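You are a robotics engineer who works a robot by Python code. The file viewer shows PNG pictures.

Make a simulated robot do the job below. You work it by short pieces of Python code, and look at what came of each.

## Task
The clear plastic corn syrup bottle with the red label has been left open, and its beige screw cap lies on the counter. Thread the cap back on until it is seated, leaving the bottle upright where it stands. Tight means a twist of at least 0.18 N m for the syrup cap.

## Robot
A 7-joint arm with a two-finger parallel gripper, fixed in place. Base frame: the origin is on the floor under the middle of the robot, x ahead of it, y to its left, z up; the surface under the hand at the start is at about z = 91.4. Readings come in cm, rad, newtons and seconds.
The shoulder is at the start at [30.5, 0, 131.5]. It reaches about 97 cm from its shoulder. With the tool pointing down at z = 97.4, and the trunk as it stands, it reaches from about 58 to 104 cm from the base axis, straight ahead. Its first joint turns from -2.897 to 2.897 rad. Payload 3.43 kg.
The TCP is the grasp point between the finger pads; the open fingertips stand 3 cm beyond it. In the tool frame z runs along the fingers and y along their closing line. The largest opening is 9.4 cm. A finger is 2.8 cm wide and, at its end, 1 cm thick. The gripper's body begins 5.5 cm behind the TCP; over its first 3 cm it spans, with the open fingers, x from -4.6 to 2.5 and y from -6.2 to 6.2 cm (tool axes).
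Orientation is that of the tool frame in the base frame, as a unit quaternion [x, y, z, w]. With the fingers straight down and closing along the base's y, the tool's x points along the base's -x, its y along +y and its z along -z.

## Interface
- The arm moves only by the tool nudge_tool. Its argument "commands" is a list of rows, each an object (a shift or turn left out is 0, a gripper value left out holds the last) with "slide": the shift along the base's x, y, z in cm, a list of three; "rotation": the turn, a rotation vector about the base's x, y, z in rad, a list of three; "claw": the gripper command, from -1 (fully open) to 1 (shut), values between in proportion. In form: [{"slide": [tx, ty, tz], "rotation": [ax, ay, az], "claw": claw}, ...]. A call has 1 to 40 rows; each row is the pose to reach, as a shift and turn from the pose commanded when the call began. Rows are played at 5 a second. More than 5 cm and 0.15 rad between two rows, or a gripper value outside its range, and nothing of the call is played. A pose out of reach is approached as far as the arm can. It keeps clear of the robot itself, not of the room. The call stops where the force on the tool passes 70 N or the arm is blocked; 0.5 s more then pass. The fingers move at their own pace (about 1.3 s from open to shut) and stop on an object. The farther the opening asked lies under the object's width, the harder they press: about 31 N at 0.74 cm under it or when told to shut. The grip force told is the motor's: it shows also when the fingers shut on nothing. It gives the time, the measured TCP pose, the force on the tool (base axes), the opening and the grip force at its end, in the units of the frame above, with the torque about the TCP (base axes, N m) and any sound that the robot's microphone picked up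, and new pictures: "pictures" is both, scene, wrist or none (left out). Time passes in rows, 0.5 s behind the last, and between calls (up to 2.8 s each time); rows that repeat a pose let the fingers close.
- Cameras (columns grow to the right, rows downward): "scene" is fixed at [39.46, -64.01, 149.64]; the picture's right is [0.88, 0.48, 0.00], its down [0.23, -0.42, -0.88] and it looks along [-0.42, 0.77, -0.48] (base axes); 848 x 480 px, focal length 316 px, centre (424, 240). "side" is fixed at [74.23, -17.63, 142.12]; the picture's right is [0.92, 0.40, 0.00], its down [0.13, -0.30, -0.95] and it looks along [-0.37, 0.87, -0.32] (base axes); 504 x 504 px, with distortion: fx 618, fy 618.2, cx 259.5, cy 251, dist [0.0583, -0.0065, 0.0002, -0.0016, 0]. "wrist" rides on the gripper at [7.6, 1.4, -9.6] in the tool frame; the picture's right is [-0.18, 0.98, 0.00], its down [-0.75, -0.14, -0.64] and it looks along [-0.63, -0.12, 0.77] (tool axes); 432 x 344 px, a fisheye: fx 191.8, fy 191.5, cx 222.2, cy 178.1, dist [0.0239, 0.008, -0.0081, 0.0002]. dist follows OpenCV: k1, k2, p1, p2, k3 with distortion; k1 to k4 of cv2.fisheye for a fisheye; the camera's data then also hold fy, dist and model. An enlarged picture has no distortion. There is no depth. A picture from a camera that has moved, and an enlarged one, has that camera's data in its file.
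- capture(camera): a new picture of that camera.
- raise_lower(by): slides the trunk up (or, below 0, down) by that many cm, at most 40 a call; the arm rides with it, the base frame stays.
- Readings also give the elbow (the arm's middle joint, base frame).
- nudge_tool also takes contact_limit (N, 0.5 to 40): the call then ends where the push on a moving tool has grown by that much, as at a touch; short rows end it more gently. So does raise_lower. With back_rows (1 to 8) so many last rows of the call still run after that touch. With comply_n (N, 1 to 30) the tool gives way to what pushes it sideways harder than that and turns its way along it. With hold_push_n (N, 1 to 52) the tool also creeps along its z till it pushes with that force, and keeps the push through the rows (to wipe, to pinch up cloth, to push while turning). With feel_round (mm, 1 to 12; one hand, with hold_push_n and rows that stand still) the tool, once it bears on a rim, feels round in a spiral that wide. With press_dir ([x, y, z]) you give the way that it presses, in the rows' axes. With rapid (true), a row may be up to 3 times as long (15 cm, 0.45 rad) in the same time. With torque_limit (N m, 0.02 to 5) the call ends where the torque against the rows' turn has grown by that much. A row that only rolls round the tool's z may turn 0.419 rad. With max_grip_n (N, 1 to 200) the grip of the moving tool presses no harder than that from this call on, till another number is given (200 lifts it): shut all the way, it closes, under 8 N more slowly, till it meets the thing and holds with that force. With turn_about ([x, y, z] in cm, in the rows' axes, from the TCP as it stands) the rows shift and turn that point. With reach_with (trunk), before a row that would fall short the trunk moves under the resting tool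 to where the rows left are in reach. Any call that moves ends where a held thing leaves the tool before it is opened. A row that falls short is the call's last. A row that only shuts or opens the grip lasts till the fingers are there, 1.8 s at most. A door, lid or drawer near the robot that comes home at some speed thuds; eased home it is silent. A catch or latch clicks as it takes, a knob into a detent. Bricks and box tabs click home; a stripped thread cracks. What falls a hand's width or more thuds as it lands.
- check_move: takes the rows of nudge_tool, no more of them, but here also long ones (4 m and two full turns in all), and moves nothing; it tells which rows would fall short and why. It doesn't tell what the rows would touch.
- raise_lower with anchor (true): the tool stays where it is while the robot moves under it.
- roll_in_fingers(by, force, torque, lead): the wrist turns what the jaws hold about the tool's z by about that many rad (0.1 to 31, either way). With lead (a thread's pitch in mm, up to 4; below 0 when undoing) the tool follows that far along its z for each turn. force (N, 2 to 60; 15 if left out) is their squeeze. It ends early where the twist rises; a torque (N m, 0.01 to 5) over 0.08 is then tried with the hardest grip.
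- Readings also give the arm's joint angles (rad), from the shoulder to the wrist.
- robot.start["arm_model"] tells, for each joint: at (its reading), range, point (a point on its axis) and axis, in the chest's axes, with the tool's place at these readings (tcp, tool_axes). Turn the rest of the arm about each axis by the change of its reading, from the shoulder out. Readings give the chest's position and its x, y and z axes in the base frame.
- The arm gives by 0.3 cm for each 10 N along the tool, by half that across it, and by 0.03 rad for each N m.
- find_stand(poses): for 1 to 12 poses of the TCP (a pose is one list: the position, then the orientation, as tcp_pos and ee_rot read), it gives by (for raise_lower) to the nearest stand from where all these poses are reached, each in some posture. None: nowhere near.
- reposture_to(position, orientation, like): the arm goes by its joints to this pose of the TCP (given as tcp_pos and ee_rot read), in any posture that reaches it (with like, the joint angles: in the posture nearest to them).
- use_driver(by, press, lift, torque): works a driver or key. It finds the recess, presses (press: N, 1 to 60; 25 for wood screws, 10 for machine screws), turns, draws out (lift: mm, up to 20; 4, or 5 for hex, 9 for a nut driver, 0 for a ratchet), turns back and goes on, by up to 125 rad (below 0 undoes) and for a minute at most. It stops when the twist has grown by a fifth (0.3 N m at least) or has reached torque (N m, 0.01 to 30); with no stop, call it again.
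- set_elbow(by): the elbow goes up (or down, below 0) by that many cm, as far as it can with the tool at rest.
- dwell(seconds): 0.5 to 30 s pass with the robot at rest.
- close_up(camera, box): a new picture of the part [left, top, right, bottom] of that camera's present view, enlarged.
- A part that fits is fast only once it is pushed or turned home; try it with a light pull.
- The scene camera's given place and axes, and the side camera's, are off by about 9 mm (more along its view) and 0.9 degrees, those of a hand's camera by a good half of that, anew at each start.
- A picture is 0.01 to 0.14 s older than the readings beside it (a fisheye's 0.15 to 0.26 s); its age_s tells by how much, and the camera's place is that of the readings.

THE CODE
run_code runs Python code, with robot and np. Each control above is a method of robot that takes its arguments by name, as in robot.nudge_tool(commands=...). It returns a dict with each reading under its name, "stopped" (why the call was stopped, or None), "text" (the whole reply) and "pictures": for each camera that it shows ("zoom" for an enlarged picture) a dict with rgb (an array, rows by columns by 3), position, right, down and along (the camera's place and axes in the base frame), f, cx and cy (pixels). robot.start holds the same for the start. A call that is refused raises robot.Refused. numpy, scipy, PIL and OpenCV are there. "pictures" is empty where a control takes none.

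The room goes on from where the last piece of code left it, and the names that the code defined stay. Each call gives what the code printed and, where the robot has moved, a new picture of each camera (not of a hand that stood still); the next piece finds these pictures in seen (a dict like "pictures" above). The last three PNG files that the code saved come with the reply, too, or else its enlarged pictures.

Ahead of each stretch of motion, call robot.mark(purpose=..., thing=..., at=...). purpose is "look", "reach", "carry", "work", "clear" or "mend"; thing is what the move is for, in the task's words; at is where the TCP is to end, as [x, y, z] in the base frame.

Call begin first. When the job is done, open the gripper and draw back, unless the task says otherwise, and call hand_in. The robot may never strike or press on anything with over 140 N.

Request:
begin()

```text
The code runs in /workdir/runs/start0.
clock: 0.0
tcp_pos: [7.64, 57.62, 122.09]
ee_rot: [0.0, 1.0, 0.0, 0.0]
force: [0.5, 0.3, -0.5]
torque: [0.0, 0.01, 0.04]
width: 9.41
gripper_force: 0.1
joint angles: [-2.62, 1.723, 1.471, 1.415, -1.705, -1.691, 1.189]
elbow: [-2.16, 22.96, 138.09]
trunk travel left (down, up): [-43.0, 6.0]
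chest position: [30.58, 0.23, 131.45]
chest axes: [[1.0, 0.0, -0.0006], [0.0, 1.0, -0.0012], [0.0006, 0.0012, 1.0]]
at 0 s; pictures: scene, wrist, side
```

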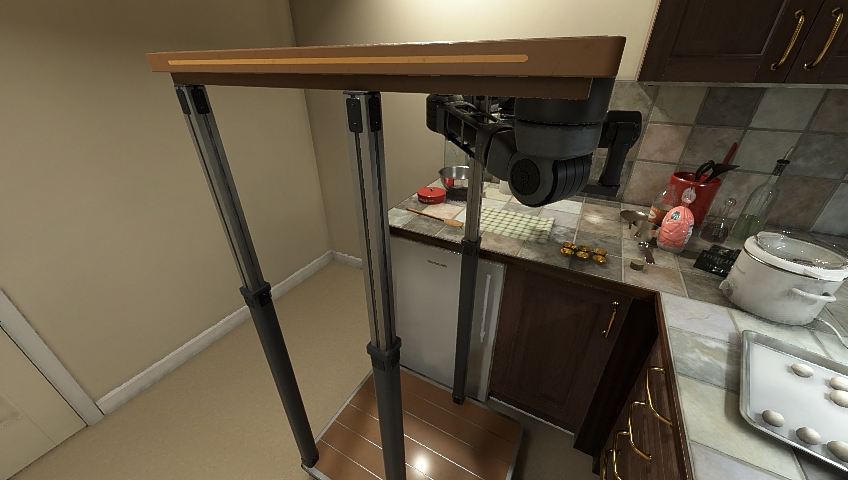

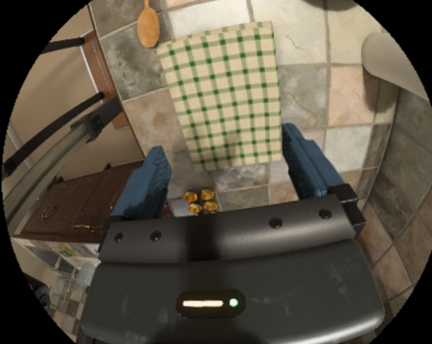

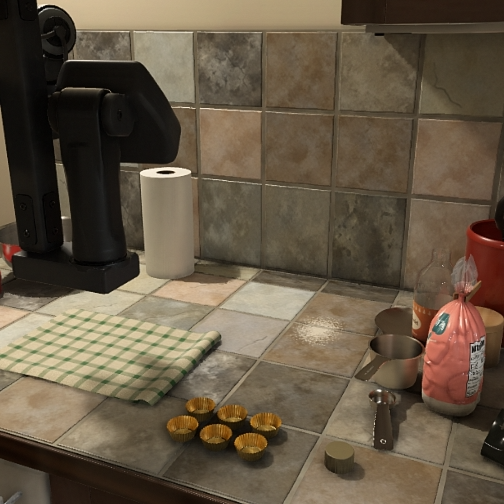

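```python
from PIL import Image
import json
print({k:v for k,v in robot.start.items() if k not in ('pictures',)})
for c,p in robot.start['pictures'].items():
    print(c,{k:v for k,v in p.items() if k!='rgb'})
z1=robot.close_up(camera='side',box=[350,230,504,384])
z2=robot.close_up(camera='side',box=[300,420,380,500])
z3=robot.close_up(camera='scene',box=[610,150,750,290])
for i,z in enumerate([z1,z2,z3]):
    p=z['pictures']['zoom']; print({k:v for k,v in p.items() if k!='rgb'},p['rgb'].shape)
    Image.fromarray(p['rgb']).save(f'z{i}.png')
```

```text
{'stopped': None, 'text': 'clock: 0.0\ntcp_pos: [7.64, 57.62, 122.09]\nee_rot: [0.0, 1.0, 0.0, 0.0]\nforce: [0.5, 0.3, -0.5]\ntorque: [0.0, 0.01, 0.04]\nwidth: 9.41\ngripper_force: 0.1\njoint angles: [-2.62, 1.723, 1.471, 1.415, -1.705, -1.691, 1.189]\nelbow: [-2.16, 22.96, 138.09]\ntrunk travel left (down, up): [-43.0, 6.0]\nchest position: [30.58, 0.23, 131.45]\nchest axes: [[1.0, 0.0, -0.0006], [0.0, 1.0, -0.0012], [0.0006, 0.0012, 1.0]]', 'clock': 0.0, 'tcp_pos': [7.64, 57.62, 122.09], 'ee_rot': [0.0, 1.0, 0.0, 0.0], 'force': [0.5, 0.3, -0.5], 'torque': [0.0, 0.01, 0.04], 'width': 9.41, 'gripper_force': 0.1, 'joint angles': [-2.62, 1.723, 1.471, 1.415, -1.705, -1.691, 1.189], 'elbow': [-2.16, 22.96, 138.09], 'trunk travel left (down, up)': [-43.0, 6.0], 'chest position': [30.58, 0.23, 131.45], 'chest axes': [[1.0, 0.0, -0.0006], [0.0, 1.0, -0.0012], [0.0006, 0.0012, 1.0]], 'arm_model': {'at': [-2.62061, 1.72194, 1.47096, 1.41546, -1.70571, -1.69122, 1.18909], 'range': [[-2.86234, 2.86234], [-1.46608, 2.16421], [-2.56563, 2.56563], [0.03491, 2.56563], [-2.86234, 2.86234], [-2.00713, 2.00713], [-3.00197, 3.00197]], 'point': [[-0.09, -0.17, 10.1], [-0.08, -0.15, 0.1], [-10.44, 5.79, 1.92], [-32.64, 23.0, 6.56], [-32.03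, 34.91, 8.48], [-23.05, 57.28, 11.44], [-23.05, 57.3, 4.44]], 'axis': [[0.0006, 0.0012, -1.0], [0.4977, 0.8673, 0.0013], [-0.8575, 0.4919, 0.1506], [-0.0797, 0.1622, -0.9835], [0.3695, 0.9212, 0.122], [0.9281, -0.3723, 0.0001], [0.0007, 0.0017, -1.0]], 'slides': [False, False, False, False, False, False, False], 'tcp': [-23.04, 57.32, -9.06], 'tool_axes': [[-1.0, -0.0003, -0.0007], [-0.0003, 1.0, 0.0017], [0.0007, 0.0017, -1.0]]}}
scene {'position': array([ 39.46, -64.01, 149.64]), 'right': array([0.8793, 0.4762, 0.    ]), 'down': array([ 0.2271, -0.4195, -0.8789]), 'along': array([-0.4185,  0.7729, -0.477 ]), 'f': 316.0, 'cx': 424.0, 'cy': 240.0, 'age_s': 0.069}
wrist {'position': array([  0.  ,  59.03, 131.71]), 'right': array([0.1835, 0.9831, 0.    ]), 'down': array([ 0.7542, -0.1409,  0.6413]), 'along': array([ 0.6305, -0.1176, -0.7672]), 'f': 191.8, 'cx': 222.2, 'cy': 178.1, 'fy': 191.5, 'dist': array([ 0.0239,  0.008 , -0.0081,  0.0002]), 'model': 'fisheye', 'age_s': 0.189}
side {'position': array([ 74.23, -17.63, 142.12]), 'right': array([0.9185, 0.3955, 0.    ]), 'down': array([ 0.1275, -0.2961, -0.9466]), 'along': array([-0.3744,  0.8694, -0.3224]), 'f': 618.0, 'cx': 259.5, 'cy': 251.0, 'fy': 618.2, 'dist': array([ 0.0583, -0.0065,  0.0002, -0.0016,  0.    ]), 'model': 'radial', 'age_s': 0.105}
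{'position': array([ 74.23, -17.63, 142.12]), 'right': array([0.9185, 0.3955, 0.    ]), 'down': array([ 0.1275, -0.2961, -0.9466]), 'along': array([-0.3744,  0.8694, -0.3224]), 'f': 2030.1, 'cx': -295.2, 'cy': 68.7, 'age_s': 0.105} (504, 504, 3)
{'position': array([ 74.23, -17.63, 142.12]), 'right': array([0.9185, 0.3955, 0.    ]), 'down': array([ 0.1275, -0.2961, -0.9466]), 'along': array([-0.3744,  0.8694, -0.3224]), 'f': 3908.7, 'cx': -254.7, 'cy': -1059.1, 'age_s': 0.105} (504, 504, 3)
{'position': array([ 39.46, -64.01, 149.64]), 'right': array([0.8793, 0.4762, 0.    ]), 'down': array([ 0.2271, -0.4195, -0.8789]), 'along': array([-0.4185,  0.7729, -0.477 ]), 'f': 1083.3, 'cx': -453.7, 'cy': 308.6, 'age_s': 0.069} (480, 848, 3)
at 0 s; pictures: z0.png, z1.png, z2.png
```

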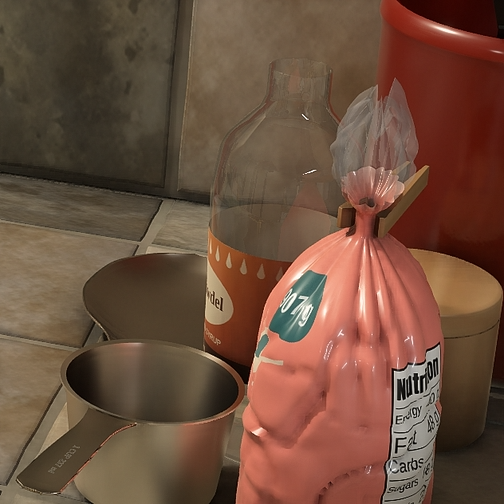

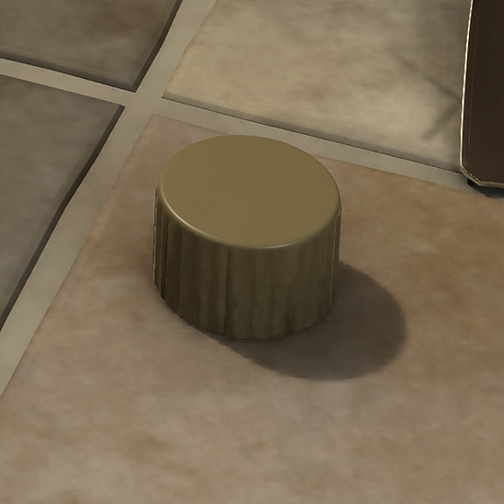

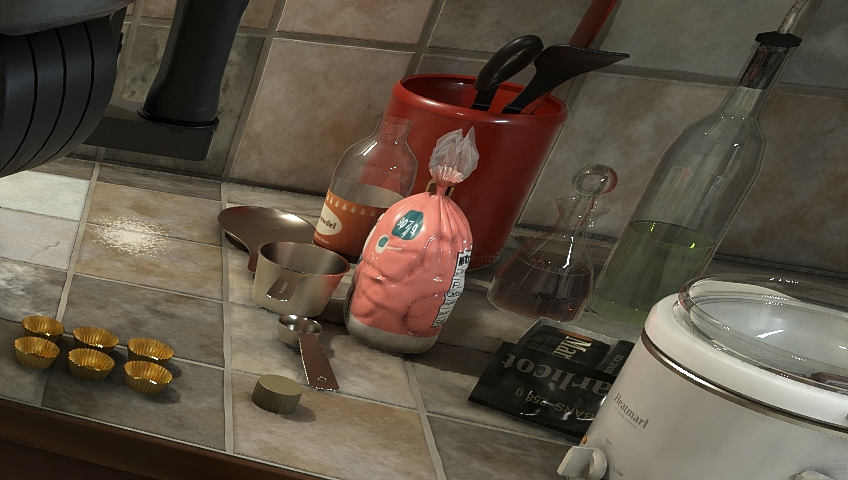

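```python
import cv2
def ray(p,u,v):
    K=np.array([[p['f'],0,p['cx']],[0,p.get('fy',p['f']),p['cy']],[0,0,1.]])
    if 'dist' in p and p.get('model')=='fisheye':
        x,y=cv2.fisheye.undistortPoints(np.array([[[u,v]]],float),K,np.array(p['dist']))[0,0]
    elif 'dist' in p:
        x,y=cv2.undistortPoints(np.array([[[u,v]]],float),K,np.array(p['dist']))[0,0]
    else:
        x,y=(u-p['cx'])/p['f'],(v-p['cy'])/p['f']
    d=x*np.array(p['right'])+y*np.array(p['down'])+np.array(p['along'])
    return np.array(p['position'],float),d/np.linalg.norm(d)
def onz(p,u,v,z):
    o,d=ray(p,u,v); return o+d*(z-o[2])/d[2]
def tri(rs):
    A=np.zeros((3,3));b=np.zeros(3)
    for o,d in rs:
        M=np.eye(3)-np.outer(d,d);A+=M;b+=M@o
    x=np.linalg.solve(A,b)
    return x,[np.linalg.norm(np.cross(x-o,d)) for o,d in rs]
def proj(p,X):
    X=np.atleast_2d(X)-np.array(p['position'])
    c=np.stack([X@p['right'],X@p['down'],X@p['along']],1)
    K=np.array([[p['f'],0,p['cx']],[0,p.get('fy',p['f']),p['cy']],[0,0,1.]])
    if p.get('model')=='fisheye':
        return cv2.fisheye.projectPoints(c[None],np.zeros(3),np.zeros(3),K,np.array(p['dist']))[0][0]
    return cv2.projectPoints(c,np.zeros(3),np.zeros(3),K,np.array(p.get('dist',np.zeros(5))))[0][:,0]
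def zoom(cam,box,name=None):
    p=robot.close_up(camera=cam,box=box)['pictures']['zoom']
    if name: Image.fromarray(p['rgb']).save(name)
    return p
P1,P2,P3=[z['pictures']['zoom'] for z in (z1,z2,z3)]
print('cap top',tri([ray(P2,250,190),ray(P3,279,384)]))
print('neck top',tri([ray(P1,301,66),ray(P3,397,120)]))
print('cap base front',onz(P2,245,339,91.4),onz(P3,272,414,91.4))
print('bag top',tri([ray(P1,385,85),ray(P3,463,128)]))
print('bag tie',tri([ray(P1,370,215),ray(P3,443,188)]))
a=zoom('side',[415,235,470,290],'a.png')
b=zoom('scene',[645,175,705,215],'b.png')
c=zoom('scene',[615,250,660,280],'c.png')
```

```text
cap top (array([58.56267581, 42.91254978, 95.9603633 ]), [np.float64(0.31035570798443407), np.float64(0.3103557079844219)])
neck top (array([ 64.94014374,  69.42641921, 113.98439988]), [np.float64(0.21345606347530519), np.float64(0.21345606347530827)])
cap base front [58.0107693  44.83494888 91.4       ] [59.404717   44.81502078 91.4       ]
bag top (array([ 68.88558977,  63.13958462, 115.6843755 ]), [np.float64(0.22380089017282637), np.float64(0.22380089017282867)])
bag tie (array([ 68.98731361,  62.1688054 , 110.23063647]), [np.float64(0.005902202827213675), np.float64(0.005902202827249452)])
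at 0 s; pictures: a.png, b.png, c.png
```

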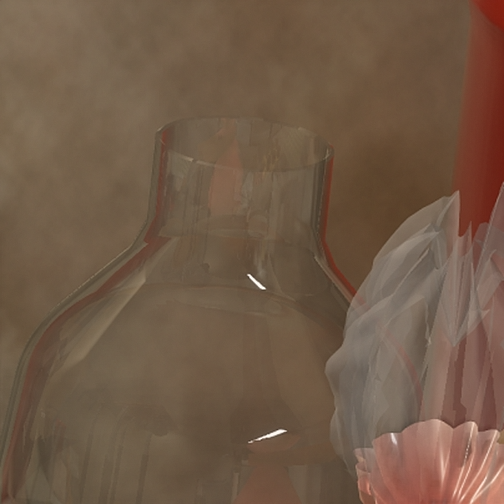

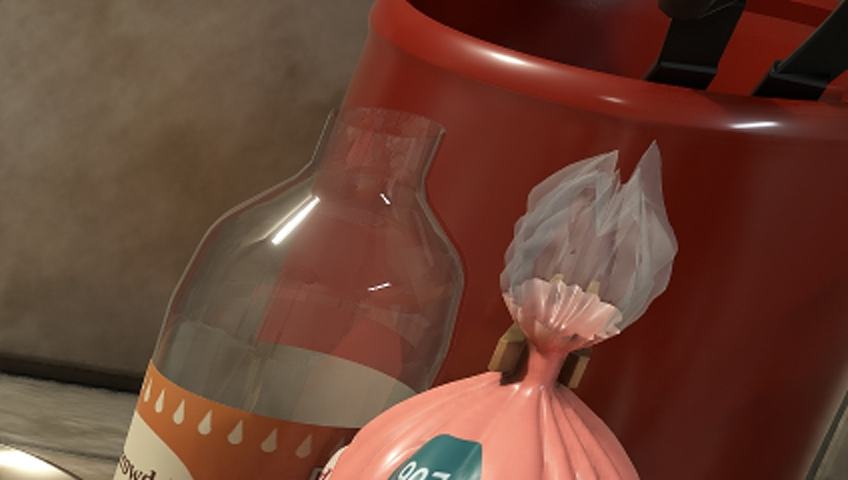

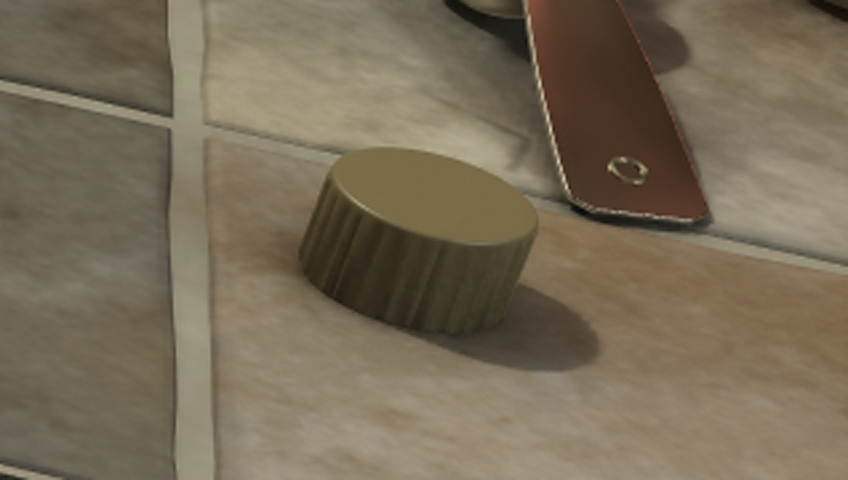

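```python
d=zoom('scene',[560,0,848,200],'a.png')
e=zoom('scene',[400,60,680,230],'b.png')
f=zoom('side',[0,0,300,300],'c.png')
```

```text
at 0 s; pictures: a.png, b.png, c.png
```

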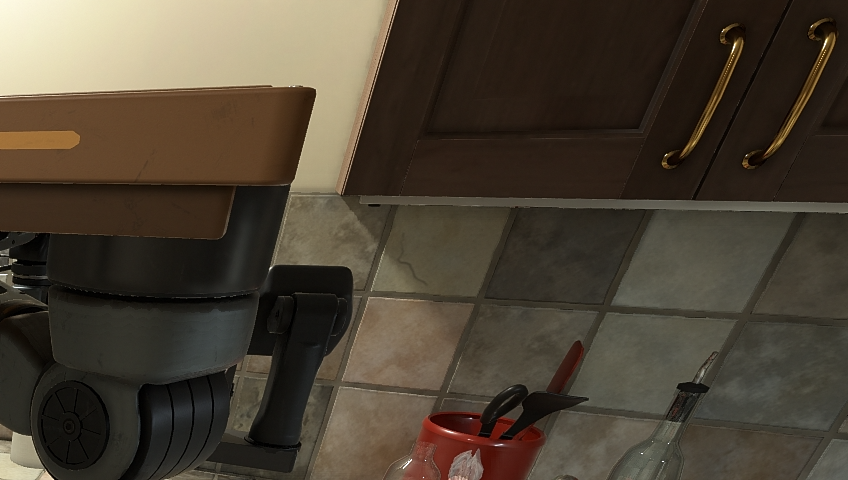

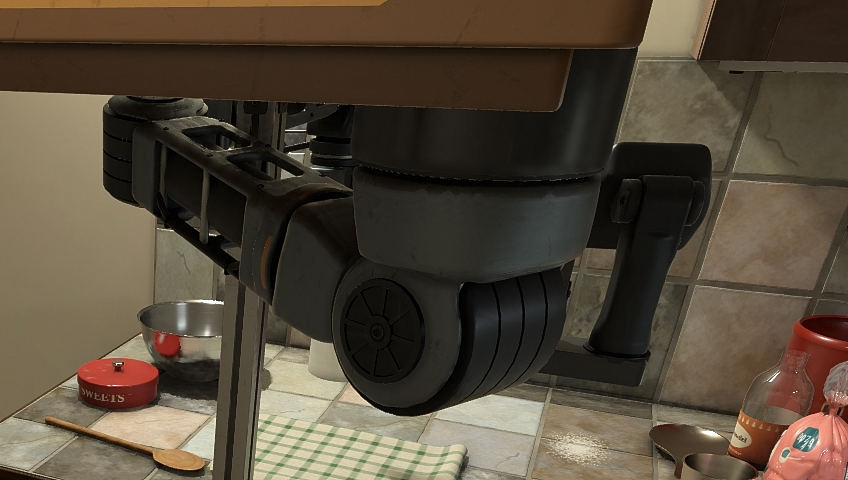

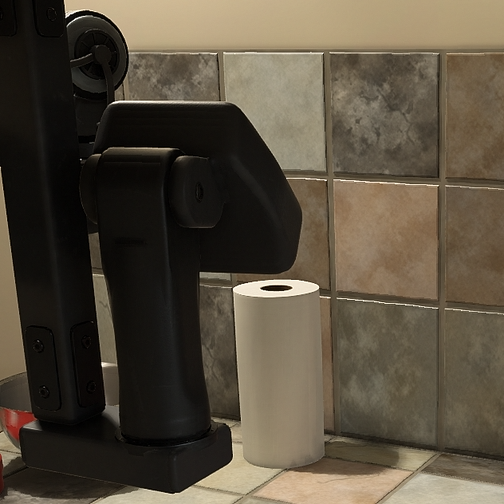

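```python
S=robot.start['pictures']
np.set_printoptions(precision=3,suppress=True)
g=zoom('side',[320,0,504,184],'a.png')
print('cab corner',tri([ray(d,340,195),ray(S['side'],342,24)]))
print('mast base corner',tri([ray(e,641,386),ray(f,176,492)]))
print('mast top',tri([ray(e,660,144),ray(f,170,102)]))
print('crock left rim',tri([ray(P3,395,85),ray(S['side'],466,226)]))
# wall/counter line
for uv in [(200,262),(330,280),(400,290)]: print('wall',onz(S['side'],*uv,91.4))
for uv in [(0,432),(240,500)]: print('edge',onz(S['side'],*uv,91.4))
for uv in [(390,225),(500,252),(658,291),(690,480)]: print('edge scene',onz(S['scene'],*uv,91.4))
for z in (93.3,93.6,94):
    print(z,onz(P2,250,190,z),onz(c,434,194,z))
print(tri([ray(a,245,143),ray(b,389,121)]))
w=zoom('wrist',[130,10,310,230],'b.png')
```

```text
cab corner (array([ 45.822,  80.588, 144.986]), [np.float64(0.7341061510005127), np.float64(0.7341061510005223)])
mast base corner (array([ 45.84 ,  18.364, 123.518]), [np.float64(0.07945078832059624), np.float64(0.07945078832060098)])
mast top (array([ 42.58 ,  24.59 , 140.843]), [np.float64(0.3852144687879202), np.float64(0.3852144687879645)])
crock left rim (array([ 66.641,  85.551, 113.466]), [np.float64(0.3014986648665046), np.float64(0.30149866486651317)])
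wall [  5.382 105.885  91.4  ]
wall [ 37.768 106.912  91.4  ]
wall [ 53.249 107.258  91.4  ]
edge [13.132 35.267 91.4  ]
edge [48.728 35.909 91.4  ]
edge scene [-30.636  35.212  91.4  ]
edge scene [16.82  35.438 91.4  ]
edge scene [64.802 35.542 91.4  ]
edge scene [ 64.605 -20.495  91.4  ]
93.3 [57.429 46.888 93.3  ] [59.682 47.535 93.3  ]
93.6 [57.532 46.492 93.6  ] [59.574 46.941 93.6  ]
94 [57.67  45.963 94.   ] [59.431 46.149 94.   ]
(array([ 64.945,  69.437, 113.934]), [np.float64(0.22782035805093206), np.float64(0.22782035805092002)])
at 0 s; pictures: a.png, b.png
```

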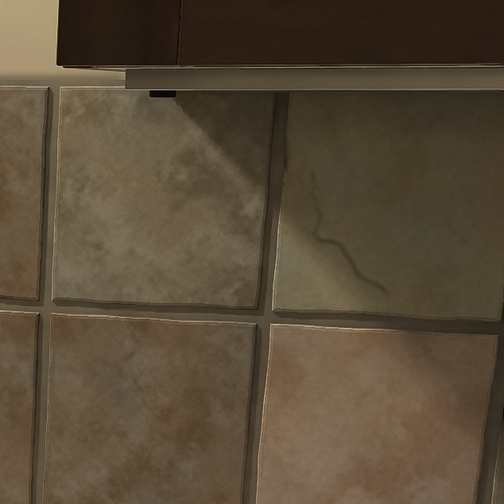

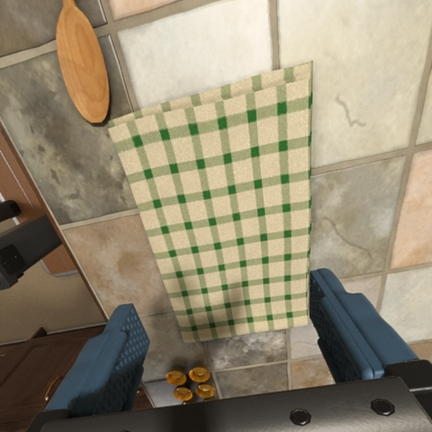

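```python
from scipy.spatial.transform import Rotation as R
for uv in [(458,402),(310,466)]:
    for z in (5,15,25): print(uv,onz(S['scene'],*uv,z))
R0=R.from_quat([0,1,0,0])
def quat(yaw): return (R.from_rotvec([0,0,yaw])*R0).as_quat().tolist()
p0=np.array(robot.start['tcp_pos'])
for yaw in (0,0.8,1.57,-0.8,-1.57):
    rows=[{'slide':(np.array([58,46,106])-p0).tolist(),'rotation':[0,0,yaw]},
          {'slide':(np.array([58,46,95])-p0).tolist(),'rotation':[0,0,yaw]},
          {'slide':(np.array([58,50,119])-p0).tolist(),'rotation':[0,0,yaw]},
          {'slide':(np.array([64.5,71,119])-p0).tolist(),'rotation':[0,0,yaw]},
          {'slide':(np.array([64.5,71,114])-p0).tolist(),'rotation':[0,0,yaw]}]
    r=robot.check_move(commands=rows); print(yaw,r['text'])
    r=robot.find_stand(poses=[[58,46,95]+quat(yaw),[64.5,71,119]+quat(yaw),[64.5,71,114]+quat(yaw)]); print(r['text'])
```

```text
(458, 402) [ 7.109 30.965  5.   ]
(458, 402) [ 9.346 24.399 15.   ]
(458, 402) [11.582 17.833 25.   ]
(310, 466) [-35.543 -24.62    5.   ]
(310, 466) [-30.357 -27.343  15.   ]
(310, 466) [-25.172 -30.067  25.   ]
0 would fall short: row 1, 2, 3, 4, 5 (row 1: the arm would meet the robot's body; short by 51.5 cm and 0.0 rad; no clear posture reaches the last pose from here; it does with the tool turned by [0.367, -0.367, 0.0] rad about the base axes; with reach_with the robot looks for a place from which the rows are in reach)
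by: None
0.8 would fall short: row 1, 2, 3, 4, 5 (row 1: the arm would meet the robot's body; short by 51.5 cm and 0.768 rad; no clear posture reaches the last pose from here; it does with the tool turned by [0.384, -0.367, 0.0] rad about the base axes; with reach_with the robot looks for a place from which the rows are in reach)
by: None
1.57 would fall short: row 1, 2, 3, 4, 5 (row 1: the arm would meet the robot's body; short by 51.5 cm and 1.501 rad; no clear posture reaches the last pose from here; it does with the tool turned by [0.524, 0.0, 0.0] rad about the base axes; with reach_with the robot looks for a place from which the rows are in reach)
by: None
-0.8 would fall short: row 1, 2, 3, 4, 5 (row 1: the arm would meet the robot's body; short by 51.7 cm and 0.768 rad; no clear posture reaches the last pose from here; with reach_with the robot looks for a place from which the rows are in reach)
by: None
-1.57 would fall short: row 1, 2, 3, 4, 5 (row 1: the arm would meet the robot's body; short by 51.7 cm and 1.501 rad; no clear posture reaches the last pose from here; with reach_with the robot looks for a place from which the rows are in reach)
by: None
at 0 s; pictures: scene, wrist, side
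```

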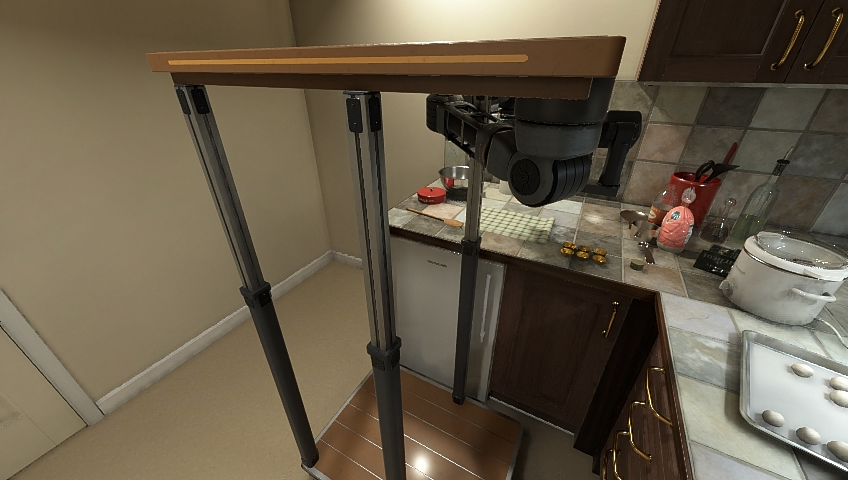

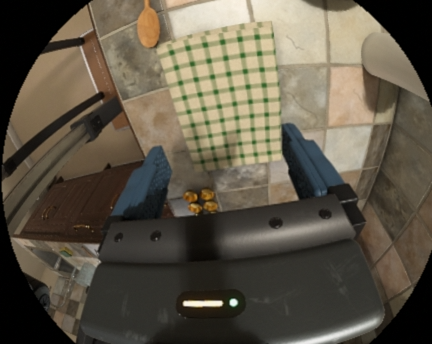

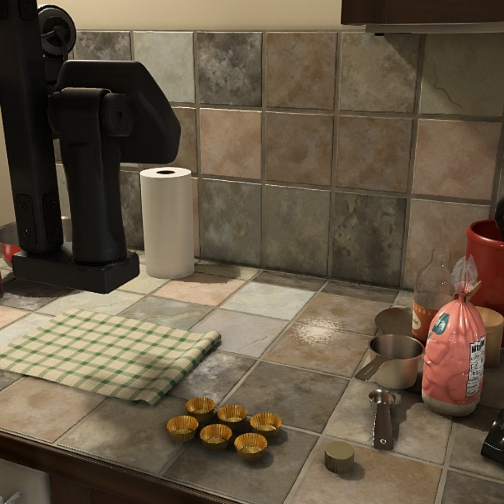

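```python
AM=robot.start['arm_model']
q0=np.array(AM['at']); PT=np.array(AM['point']); AX=np.array(AM['axis']); AX/=np.linalg.norm(AX,axis=1)[:,None]
RNG=np.array(AM['range']); CH=np.array(robot.start['chest position']); CA=np.array(robot.start['chest axes']).T
def rod(a,t):
    K=np.array([[0,-a[2],a[1]],[a[2],0,-a[0]],[-a[1],a[0],0]]);return np.eye(3)+np.sin(t)*K+(1-np.cos(t))*K@K
def fk(q,ch=None):
    ch=CH if ch is None else ch
    Rm=np.eye(3);t=np.zeros(3);pts=[];axs=[]
    for i in range(7):
        pts.append(Rm@PT[i]+t);axs.append(Rm@AX[i])
        Ri=rod(AX[i],q[i]-q0[i]); t=Rm@(PT[i]-Ri@PT[i])+t; Rm=Rm@Ri
    tcp=Rm@np.array(AM['tcp'])+t; Rt=Rm@np.array(AM['tool_axes']).T
    return (CA@np.array(pts).T).T+ch, CA@tcp+ch, CA@Rt, (CA@np.array(axs).T).T
print(fk(q0)); print(fk(np.zeros(7)))
a2=zoom('scene',[400,80,560,270],'a.png')
b2=zoom('wrist',[0,20,170,240],'b.png')
c2=zoom('scene',[270,330,540,480],'c.png')
```

```text
(array([[ 30.496,   0.072, 141.55 ],
       [ 30.5  ,   0.08 , 131.55 ],
       [ 20.141,   6.022, 133.369],
       [ -2.056,  23.238, 138.002],
       [ -1.445,  35.15 , 139.907],
       [  7.537,  57.524, 142.835],
       [  7.533,  57.535, 135.835]]), array([  7.535,  57.539, 122.335]), array([[-1.   , -0.   ,  0.   ],
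       [-0.   ,  1.   ,  0.001],
       [-0.   ,  0.001, -1.   ]]), array([[ 0.   ,  0.   , -1.   ],
       [ 0.498,  0.867, -0.   ],
       [-0.857,  0.492,  0.151],
       [-0.08 ,  0.161, -0.984],
       [ 0.37 ,  0.921,  0.121],
       [ 0.928, -0.372, -0.   ],
       [ 0.   ,  0.   , -1.   ]]))
(array([[ 30.496,   0.072, 141.55 ],
       [ 30.497,   0.063, 131.55 ],
       [ 30.497,   0.066, 119.47 ],
       [ 34.398,   0.069,  91.269],
       [ 30.494,   0.074,  79.837],
       [ 30.491,   0.068,  55.551],
       [ 30.497,   0.076,  48.551]]), array([30.497,  0.074, 35.051]), array([[-1., -0., -0.],
       [-0.,  1.,  0.],
       [ 0.,  0., -1.]]), array([[ 0.,  0., -1.],
       [ 0., -1., -0.],
       [-0., -0., -1.],
       [ 0., -1., -0.],
       [ 0.,  0., -1.],
       [ 0., -1., -0.],
       [-0.,  0., -1.]]))
at 0 s; pictures: a.png, b.png, c.png
```

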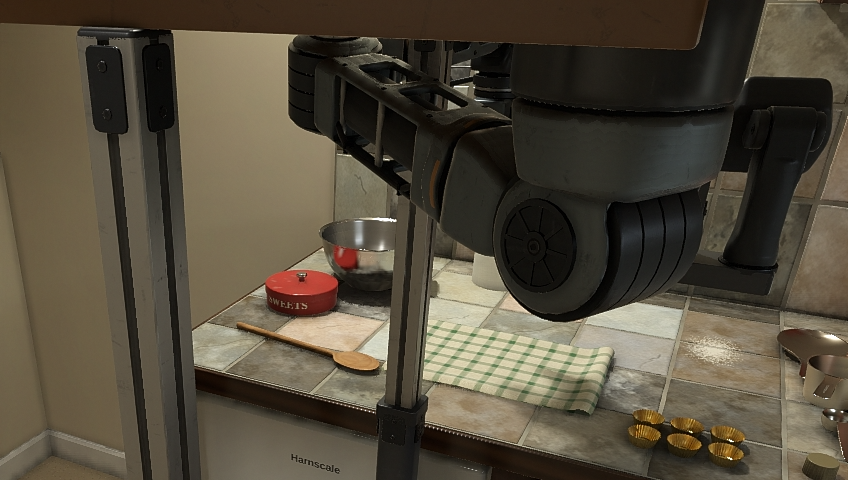

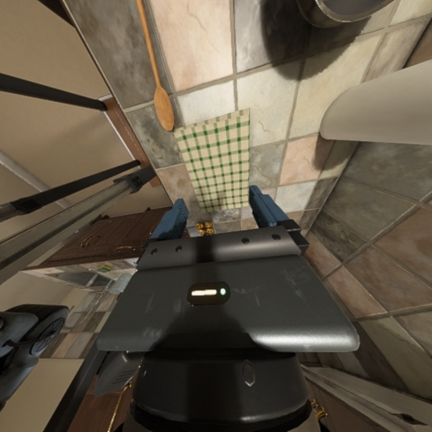

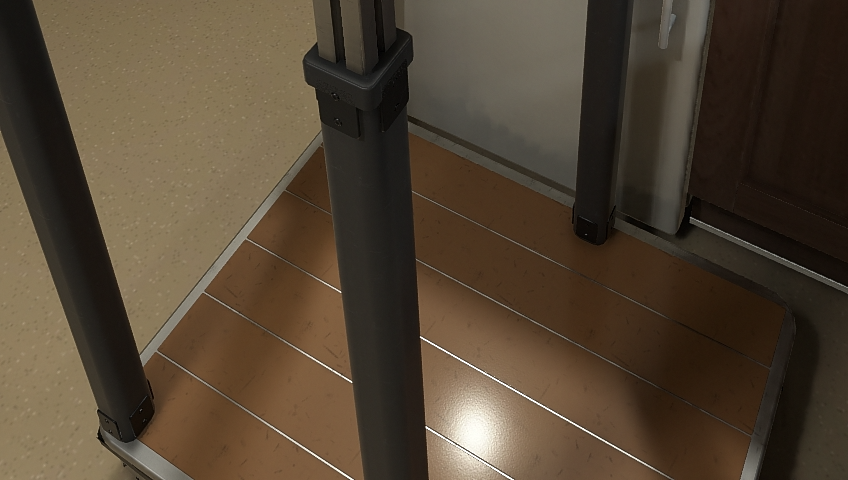

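```python
def vline(obs):
    A=[];b_=[]
    for p,u,v in obs:
        o,dd=ray(p,u,v); n=np.array([-dd[1],dd[0]]);n/=np.linalg.norm(n);A.append(n);b_.append(n@o[:2])
    return np.linalg.lstsq(np.array(A),np.array(b_),rcond=None)[0]
print('FL',vline([(a2,411,300),(b2,60,227),(b2,120,189)]))
print('FR',vline([(a2,145,300),(b2,60,189)]))
print('BR',vline([(S['scene'],258,296),(b2,60,95)]))
print('mast post', [onz(f,*uv,124) for uv in [(70,415),(165,435),(22,430),(232,440)]])
print('plate', [ (lambda o,dd: o+dd*(-29-o[1])/dd[1])(*ray(S['scene'],*uv)) for uv in [(147,53),(152,71),(590,65),(175,85),(560,97)]])
def chk(pts,rots=None):
    cur=robot.dwell if False else None
    rows=[{'slide':(np.array(p)-P_now).tolist(),'rotation':([0,0,0] if rots is None else list(map(float,rots[i])))} for i,p in enumerate(pts)]
    return robot.check_move(commands=rows)
P_now=p0
for t in [(30,57.6,122),(-10,57.6,122),(-10,40,122),(-10,20,122),(7.6,57.6,100),(7.6,70,122)]:
    r=chk([t]); print(t,r['text'])
print(r.keys())
for pos in [(58,46,95),(58,46,110),(60,60,115),(62,65,115),(63,67,115),(64,68,115),(64.5,71,114)]:
    print(pos,[robot.find_stand(poses=[list(pos)+quat(y)])['text'] for y in (0,1.57,3.14,-1.57)])
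```

```text
FL [ 6.858 32.194]
FR [  7.6   -24.392]
BR [-32.204 -25.763]
mast post [array([ 34.49 ,  24.289, 124.   ]), array([ 41.277,  23.662, 124.   ]), array([ 33.912,  21.341, 124.   ]), array([ 44.887,  24.387, 124.   ])]
plate [array([-37.3 , -29.  , 152.14]), array([-37.838, -29.   , 149.225]), array([ 37.163, -29.   , 149.911]), array([-31.482, -29.   , 146.977]), array([ 35.177, -29.   , 147.263])]
(30, 57.6, 122) would fall short: row 1 (row 1: the arm would meet the robot's body; short by 22.2 cm and 0.0 rad; no clear posture reaches the last pose from here; it does with the tool turned by [-0.524, 0.0, 0.0] rad about the base axes; with reach_with the robot looks for a place from which the rows are in reach)
(-10, 57.6, 122) every row is in reach
(-10, 40, 122) would fall short: row 1 (row 1: joint 1, 6 at its end (1 is at the shoulder); short by 10.3 cm and 0.0 rad; another posture of the arm reaches the last pose; with reach_with the robot looks for a place from which the rows are in reach)
(-10, 20, 122) would fall short: row 1 (row 1: joint 1, 6 at its end (1 is at the shoulder); short by 28.9 cm and 0.0 rad; another posture of the arm reaches the last pose; with reach_with the robot looks for a place from which the rows are in reach)
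(7.6, 57.6, 100) would fall short: row 1 (row 1: the arm would meet the robot's body; short by 1.0 cm and 0.0 rad; another posture of the arm reaches the last pose; with reach_with the robot looks for a place from which the rows are in reach)
(7.6, 70, 122) would fall short: row 1 (row 1: the arm would meet the robot's body; short by 12.4 cm and 0.0 rad; another posture of the arm reaches the last pose; with reach_with the robot looks for a place from which the rows are in reach)
dict_keys(['stopped', 'text', 'would fall short', 'pictures'])
(58, 46, 95) ['by: 0.0', 'by: 0.0', 'by: 0.0', 'by: 0.0']
(58, 46, 110) ['by: 0.0', 'by: 0.0', 'by: 0.0', 'by: 0.0']
(60, 60, 115) ['by: 0.0', 'by: 0.0', 'by: 0.0', 'by: None']
(62, 65, 115) ['by: None', 'by: None', 'by: None', 'by: None']
(63, 67, 115) ['by: None', 'by: None', 'by: None', 'by: None']
(64, 68, 115) ['by: None', 'by: None', 'by: None', 'by: None']
(64.5, 71, 114) ['by: None', 'by: None', 'by: None', 'by: None']
at 0 s; pictures: scene, wrist, side
```

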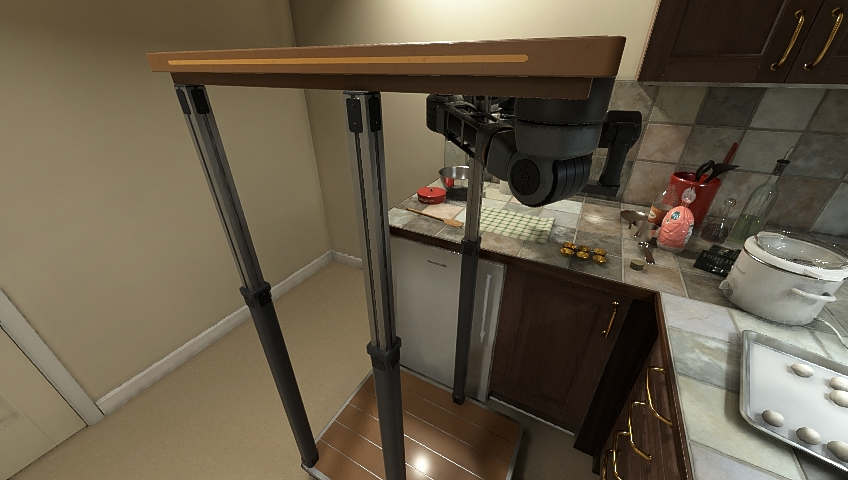

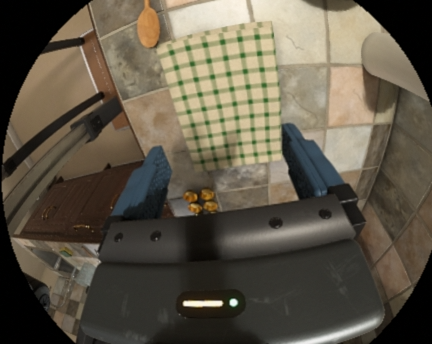

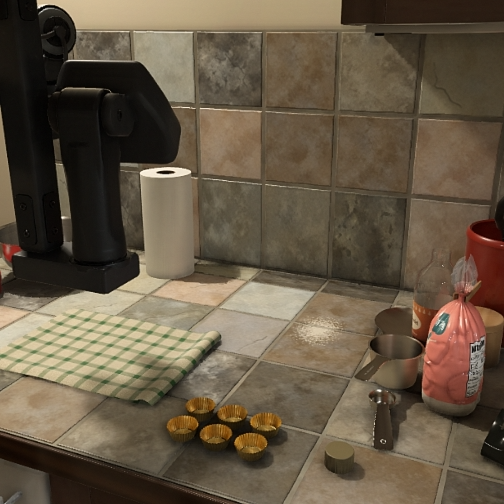

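```python
sA=zoom('side',[130,290,344,504],'a.png')
sB=zoom('scene',[520,195,670,285],'b.png')
sC=zoom('wrist',[165,135,295,225],'c.png')
```

```text
at 0 s; pictures: a.png, b.png, c.png
```

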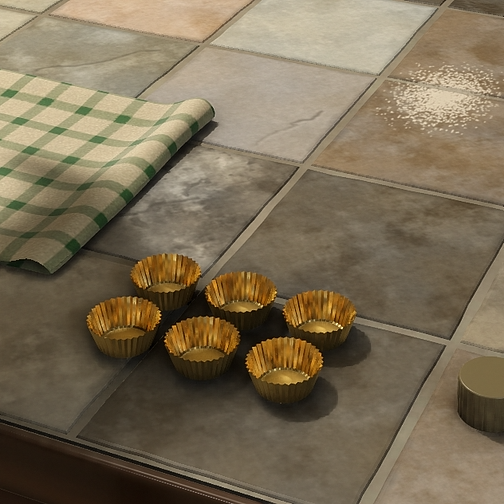

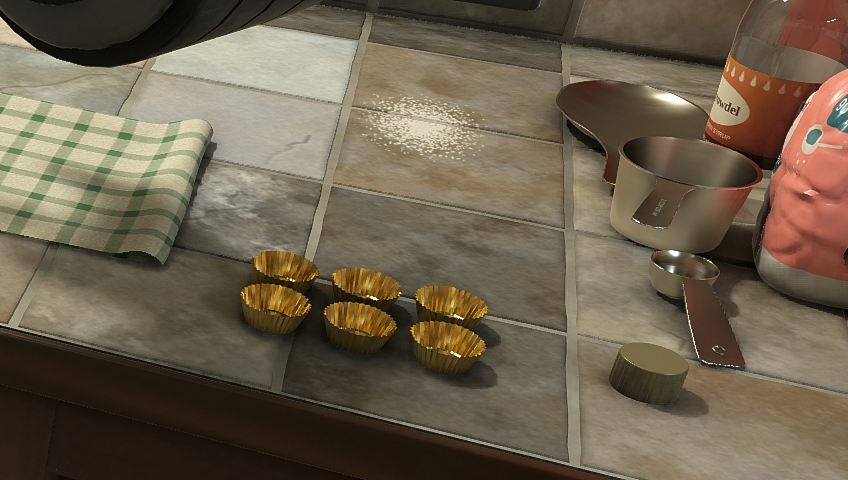

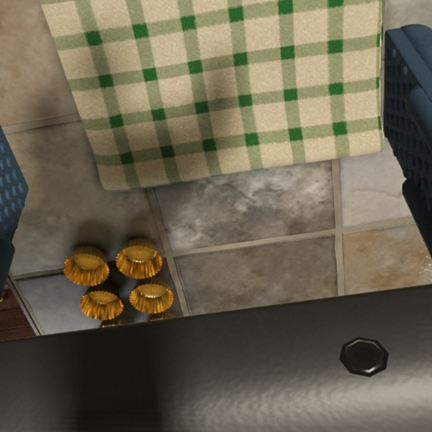

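```python
from scipy.optimize import least_squares
def corr(p,x):
    q=dict(p); Rm=R.from_rotvec(x[3:]).as_matrix()
    q['position']=np.array(p['position'])+x[:3]
    for k in ('right','down','along'): q[k]=Rm@np.array(p[k])
    return q
# name: (z prior or None, [(cam, pic, u, v)])
F={
't1':(91.4,[(0,sA,306,166),(1,sB,327,183),(2,sC,338,231)]),
't2':(91.4,[(0,sA,383,76),(1,sB,347,106)]),
't3':(91.4,[(0,sA,444,6),(1,sB,363,41)]),
't4':(91.4,[(0,sA,202,43),(1,sB,147,69)]),
't5':(91.4,[(0,P2,143,103),(1,c,189,129)]),
't6':(91.4,[(0,sA,72,433),(1,sB,276,391),(2,sC,12,278)]),
'cl':(None,[(0,sA,50,273),(1,sB,163,264),(2,sC,104,189)]),
'c1':(None,[(0,sA,124,314),(1,sB,276,300),(2,sC,86,269)]),
'c2':(None,[(0,sA,166,271),(1,sB,285,267),(2,sC,139,262)]),
'c3':(None,[(0,sA,202,335),(1,sB,360,320),(2,sC,101,306)]),
'c4':(None,[(0,sA,241,289),(1,sB,366,285),(2,sC,151,299)]),
'cap':(None,[(0,P2,250,190),(1,c,434,194)]),
'neck':(None,[(0,a,245,143),(1,b,389,121)]),
'cab':(None,[(0,g,57,67),(1,d,340,195)]),
'bagtop':(None,[(0,P1,396,78),(1,b,655,141)]),
'bagtie':(None,[(0,P1,367,222),(1,b,544,362)]),
'mast':(None,[(0,f,176,492),(1,e,641,386)]),
'cl2':(None,[(0,S['side'],73,308),(2,w,313,62)]),
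'spoon':(None,[(1,a2,381,364),(2,w,97,123)]),
}
names=list(F)
def unpack(x): return x[:18].reshape(3,6),x[18:].reshape(-1,3)
def res(x):
    cams,X=unpack(x);r=[]
    for i,s in enumerate((1,1,.55)):
        r+=list(cams[i,:3]/(0.6*s))+list(cams[i,3:]/(0.01*s))
    for n,Xi in zip(names,X):
        zp,ob=F[n]
        if zp: r.append((Xi[2]-zp)/0.1)
        for ci,p,u,v in ob:
            o,dd=ray(corr(p,cams[ci]),u,v); v_=Xi-o
            r+=list(np.cross(v_/np.linalg.norm(v_),dd)/(0.0007,0.0008,0.003)[ci])
    return np.array(r)
x0=np.concatenate([np.zeros(18)]+[tri([ray(p,u,v) for _,p,u,v in F[n][1]])[0] for n in names])
sol=least_squares(res,x0,loss='soft_l1');cams,X=unpack(sol.x)
cov=np.linalg.inv(sol.jac.T@sol.jac);sd=np.sqrt(np.diag(cov))[18:].reshape(-1,3)
print(cams,sol.cost)
for n,Xi,s in zip(names,X,sd): print(n,Xi,s)
```

```text
[[ 0.468 -1.093  0.184 -0.    -0.009  0.005]
 [-0.511  1.217 -0.213 -0.009 -0.003  0.006]
 [ 0.006 -0.004  0.118  0.001 -0.     0.   ]] 10.847184743148762
t1 [38.308 65.772 91.389] [0.428 0.44  0.086]
t2 [38.109 81.828 91.384] [0.463 0.593 0.094]
t3 [37.951 97.76  91.381] [0.502 0.765 0.098]
t4 [22.052 81.335 91.462] [0.463 0.597 0.119]
t5 [54.39  50.138 91.395] [0.454 0.494 0.092]
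t6 [38.574 34.573 91.389] [0.408 0.46  0.089]
cl [29.644 46.333 91.774] [0.39  0.424 0.149]
c1 [37.1   42.632 93.195] [0.401 0.442 0.131]
c2 [37.095 47.592 93.121] [0.402 0.433 0.125]
c3 [42.11  42.616 93.244] [0.412 0.453 0.137]
c4 [42.075 47.621 93.19 ] [0.414 0.444 0.132]
cap [58.11  45.274 93.637] [0.462 0.538 0.233]
neck [ 64.503  75.176 111.498] [0.517 0.742 0.295]
cab [ 44.531  82.445 144.113] [0.53  0.765 0.386]
bagtop [ 69.195  68.337 113.824] [0.522 0.733 0.312]
bagtie [ 68.774  67.911 107.243] [0.52  0.708 0.301]
mast [ 44.876  18.9   122.584] [0.412 0.602 0.206]
cl2 [-3.182 69.206 91.606] [0.391 0.43  0.328]
spoon [-2.725 45.606 92.89 ] [0.365 0.406 0.289]
at 0 s; pictures: none, as the robot has not moved
```

```python
CAMS=cams.copy()
NECK=np.array([64.5,75.2,111.5]); CAP=np.array([58.1,45.3,93.6])
def Rtool(th,psi,up=True):
    # th: lean from vertical; psi: azimuth from the grip point to the wrist (deg)
    th=np.radians(th);psi=np.radians(psi);h=np.array([np.cos(psi),np.sin(psi),0]);Z=np.array([0,0,1.])
    z=-(np.sin(th)*h+np.cos(th)*Z); x=(np.sin(th)*Z-np.cos(th)*h)*(1 if up else -1)
    return np.stack([x,np.cross(z,x),z],1)
def pose(G,th,psi,up=True,g=None):
    Rt=Rtool(th,psi,up); g=np.array([-0.6 if up else 0.6,0,2.2]) if g is None else g
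    return list(map(float,np.array(G)-Rt@g))+list(map(float,R.from_matrix(Rt).as_quat()))
import time;t=time.time()
psis=list(range(-170,-50,10))
print('     ',psis)
for th in (25,30,35,40,45,55,65,80):
    out=[]
    for psi in psis:
        r=robot.find_stand(poses=[pose(NECK+[0,0,-0.5],th,psi)]); out.append(r['by'])
    print(th,out,round(time.time()-t))
```

```text
[-170, -160, -150, -140, -130, -120, -110, -100, -90, -80, -70, -60]
25 [None, None, None, None, None, None, None, None, None, None, None, None] 2
30 [None, None, None, None, None, None, None, None, None, None, None, None] 3
35 [None, None, None, None, None, None, None, None, None, None, None, None] 5
40 [None, None, None, None, 0.0, 0.0, None, None, None, None, None, None] 6
45 [None, None, None, -20.0, 0.0, 0.0, -10.0, None, None, None, 0.0, None] 8
55 [None, 0.0, 0.0, 0.0, 0.0, 0.0, 0.0, 0.0, 0.0, None, 0.0, None] 9
65 [None, 0.0, -10.0, -10.0, -10.0, -10.0, -10.0, -10.0, 0.0, -10.0, -10.0, None] 11
80 [-20.0, -10.0, -10.0, -10.0, -10.0, -10.0, -10.0, -10.0, -10.0, -10.0, -10.0, -10.0] 13
at 0 s; pictures: scene, wrist, side
```

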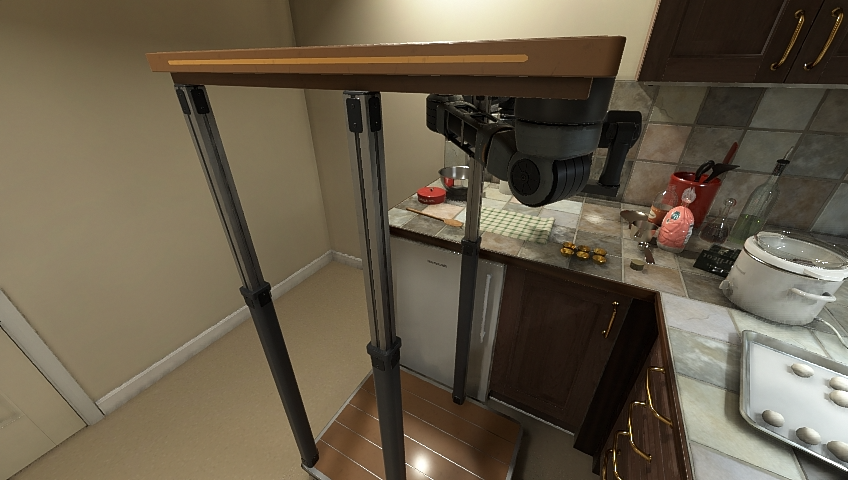

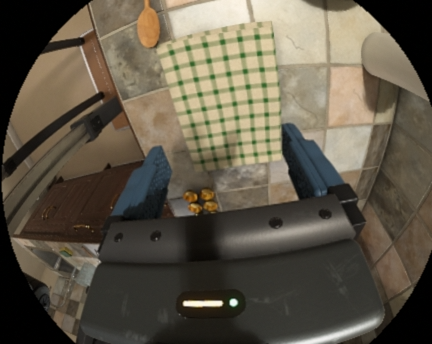

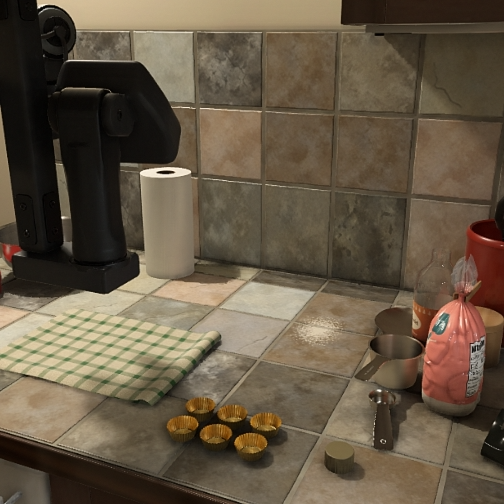

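```python
SH=fk(q0)[0][1]
R_now=R0
def torow(ps,claw=None):
    r={'slide':(np.array(ps[:3])-P_now).tolist(),'rotation':(R.from_quat(ps[3:])*R_now.inv()).as_rotvec().tolist()}
    if claw is not None: r['claw']=float(claw)
    return r
def probe(ps):
    t=robot.check_move(commands=[torow(ps)])['text']
    if 'every row' in t: return 'Y'
    if 'another posture of the arm reaches' in t: return 'y'
    return '.'
def wpose(az,el,dist,th=70):
    u=np.array([np.cos(np.radians(el))*np.cos(np.radians(az)),np.cos(np.radians(el))*np.sin(np.radians(az)),np.sin(np.radians(el))])
    W=SH+dist*u; Rt=Rtool(th,az+180)
    return list(W+20.5*Rt[:,2])+list(R.from_matrix(Rt).as_quat())
t=time.time()
print([ (dd,probe(wpose(0,0,dd))) for dd in (70,72,73,74,75,76)])
azs=list(range(10,131,10))
for dist in (74,69,65):
    print('dist',dist,azs)
    for el in (20,10,0,-10,-20,-30,-40,-50):
        print(f'{el:4d}',' '.join(probe(wpose(az,el,dist,th=max(5,60+el))) for az in azs))
    print(time.time()-t)
```

```text
[(70, 'y'), (72, 'y'), (73, 'y'), (74, 'y'), (75, 'y'), (76, 'y')]
dist 74 [10, 20, 30, 40, 50, 60, 70, 80, 90, 100, 110, 120, 130]
  20 y y y y y . y . y y y y y
  10 y y y y y y . y y y y y y
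   0 y y y y y . . y y y y . .
 -10 y y y y y . . y y y y . .
 -20 y y y y y . . y y y y . Y
 -30 y y y y y y y y y y y . Y
 -40 y y y y y y y y y y y y y
 -50 y y y y y y y y y y y y Y
161.24505186080933
dist 69 [10, 20, 30, 40, 50, 60, 70, 80, 90, 100, 110, 120, 130]
  20 y y y y y . y y y y y y Y
  10 y y y y y . y y y y y y Y
   0 y y y y y y y y y y y . Y
 -10 y y y y y . y y y y . y Y
 -20 y y y y y y y y y y y Y Y
 -30 y y y y y y y y y y y Y Y
 -40 y y y y y y y y y y . Y Y
 -50 y y y y y y y y y y y . Y
287.92182660102844
dist 65 [10, 20, 30, 40, 50, 60, 70, 80, 90, 100, 110, 120, 130]
  20 y y y y y . y y y y . y Y
  10 y y y y y y y y y y y y Y
   0 y y y y y y y y y y . y Y
 -10 y y y y y y y y y y . Y Y
 -20 y y y y y y y y y y y Y Y
 -30 y y y y y y y y y y . Y Y
 -40 y y y y y y y y y y . Y Y
 -50 y y y y y y y y y y y . .
404.37426471710205
at 0 s; pictures: scene, wrist, side
```

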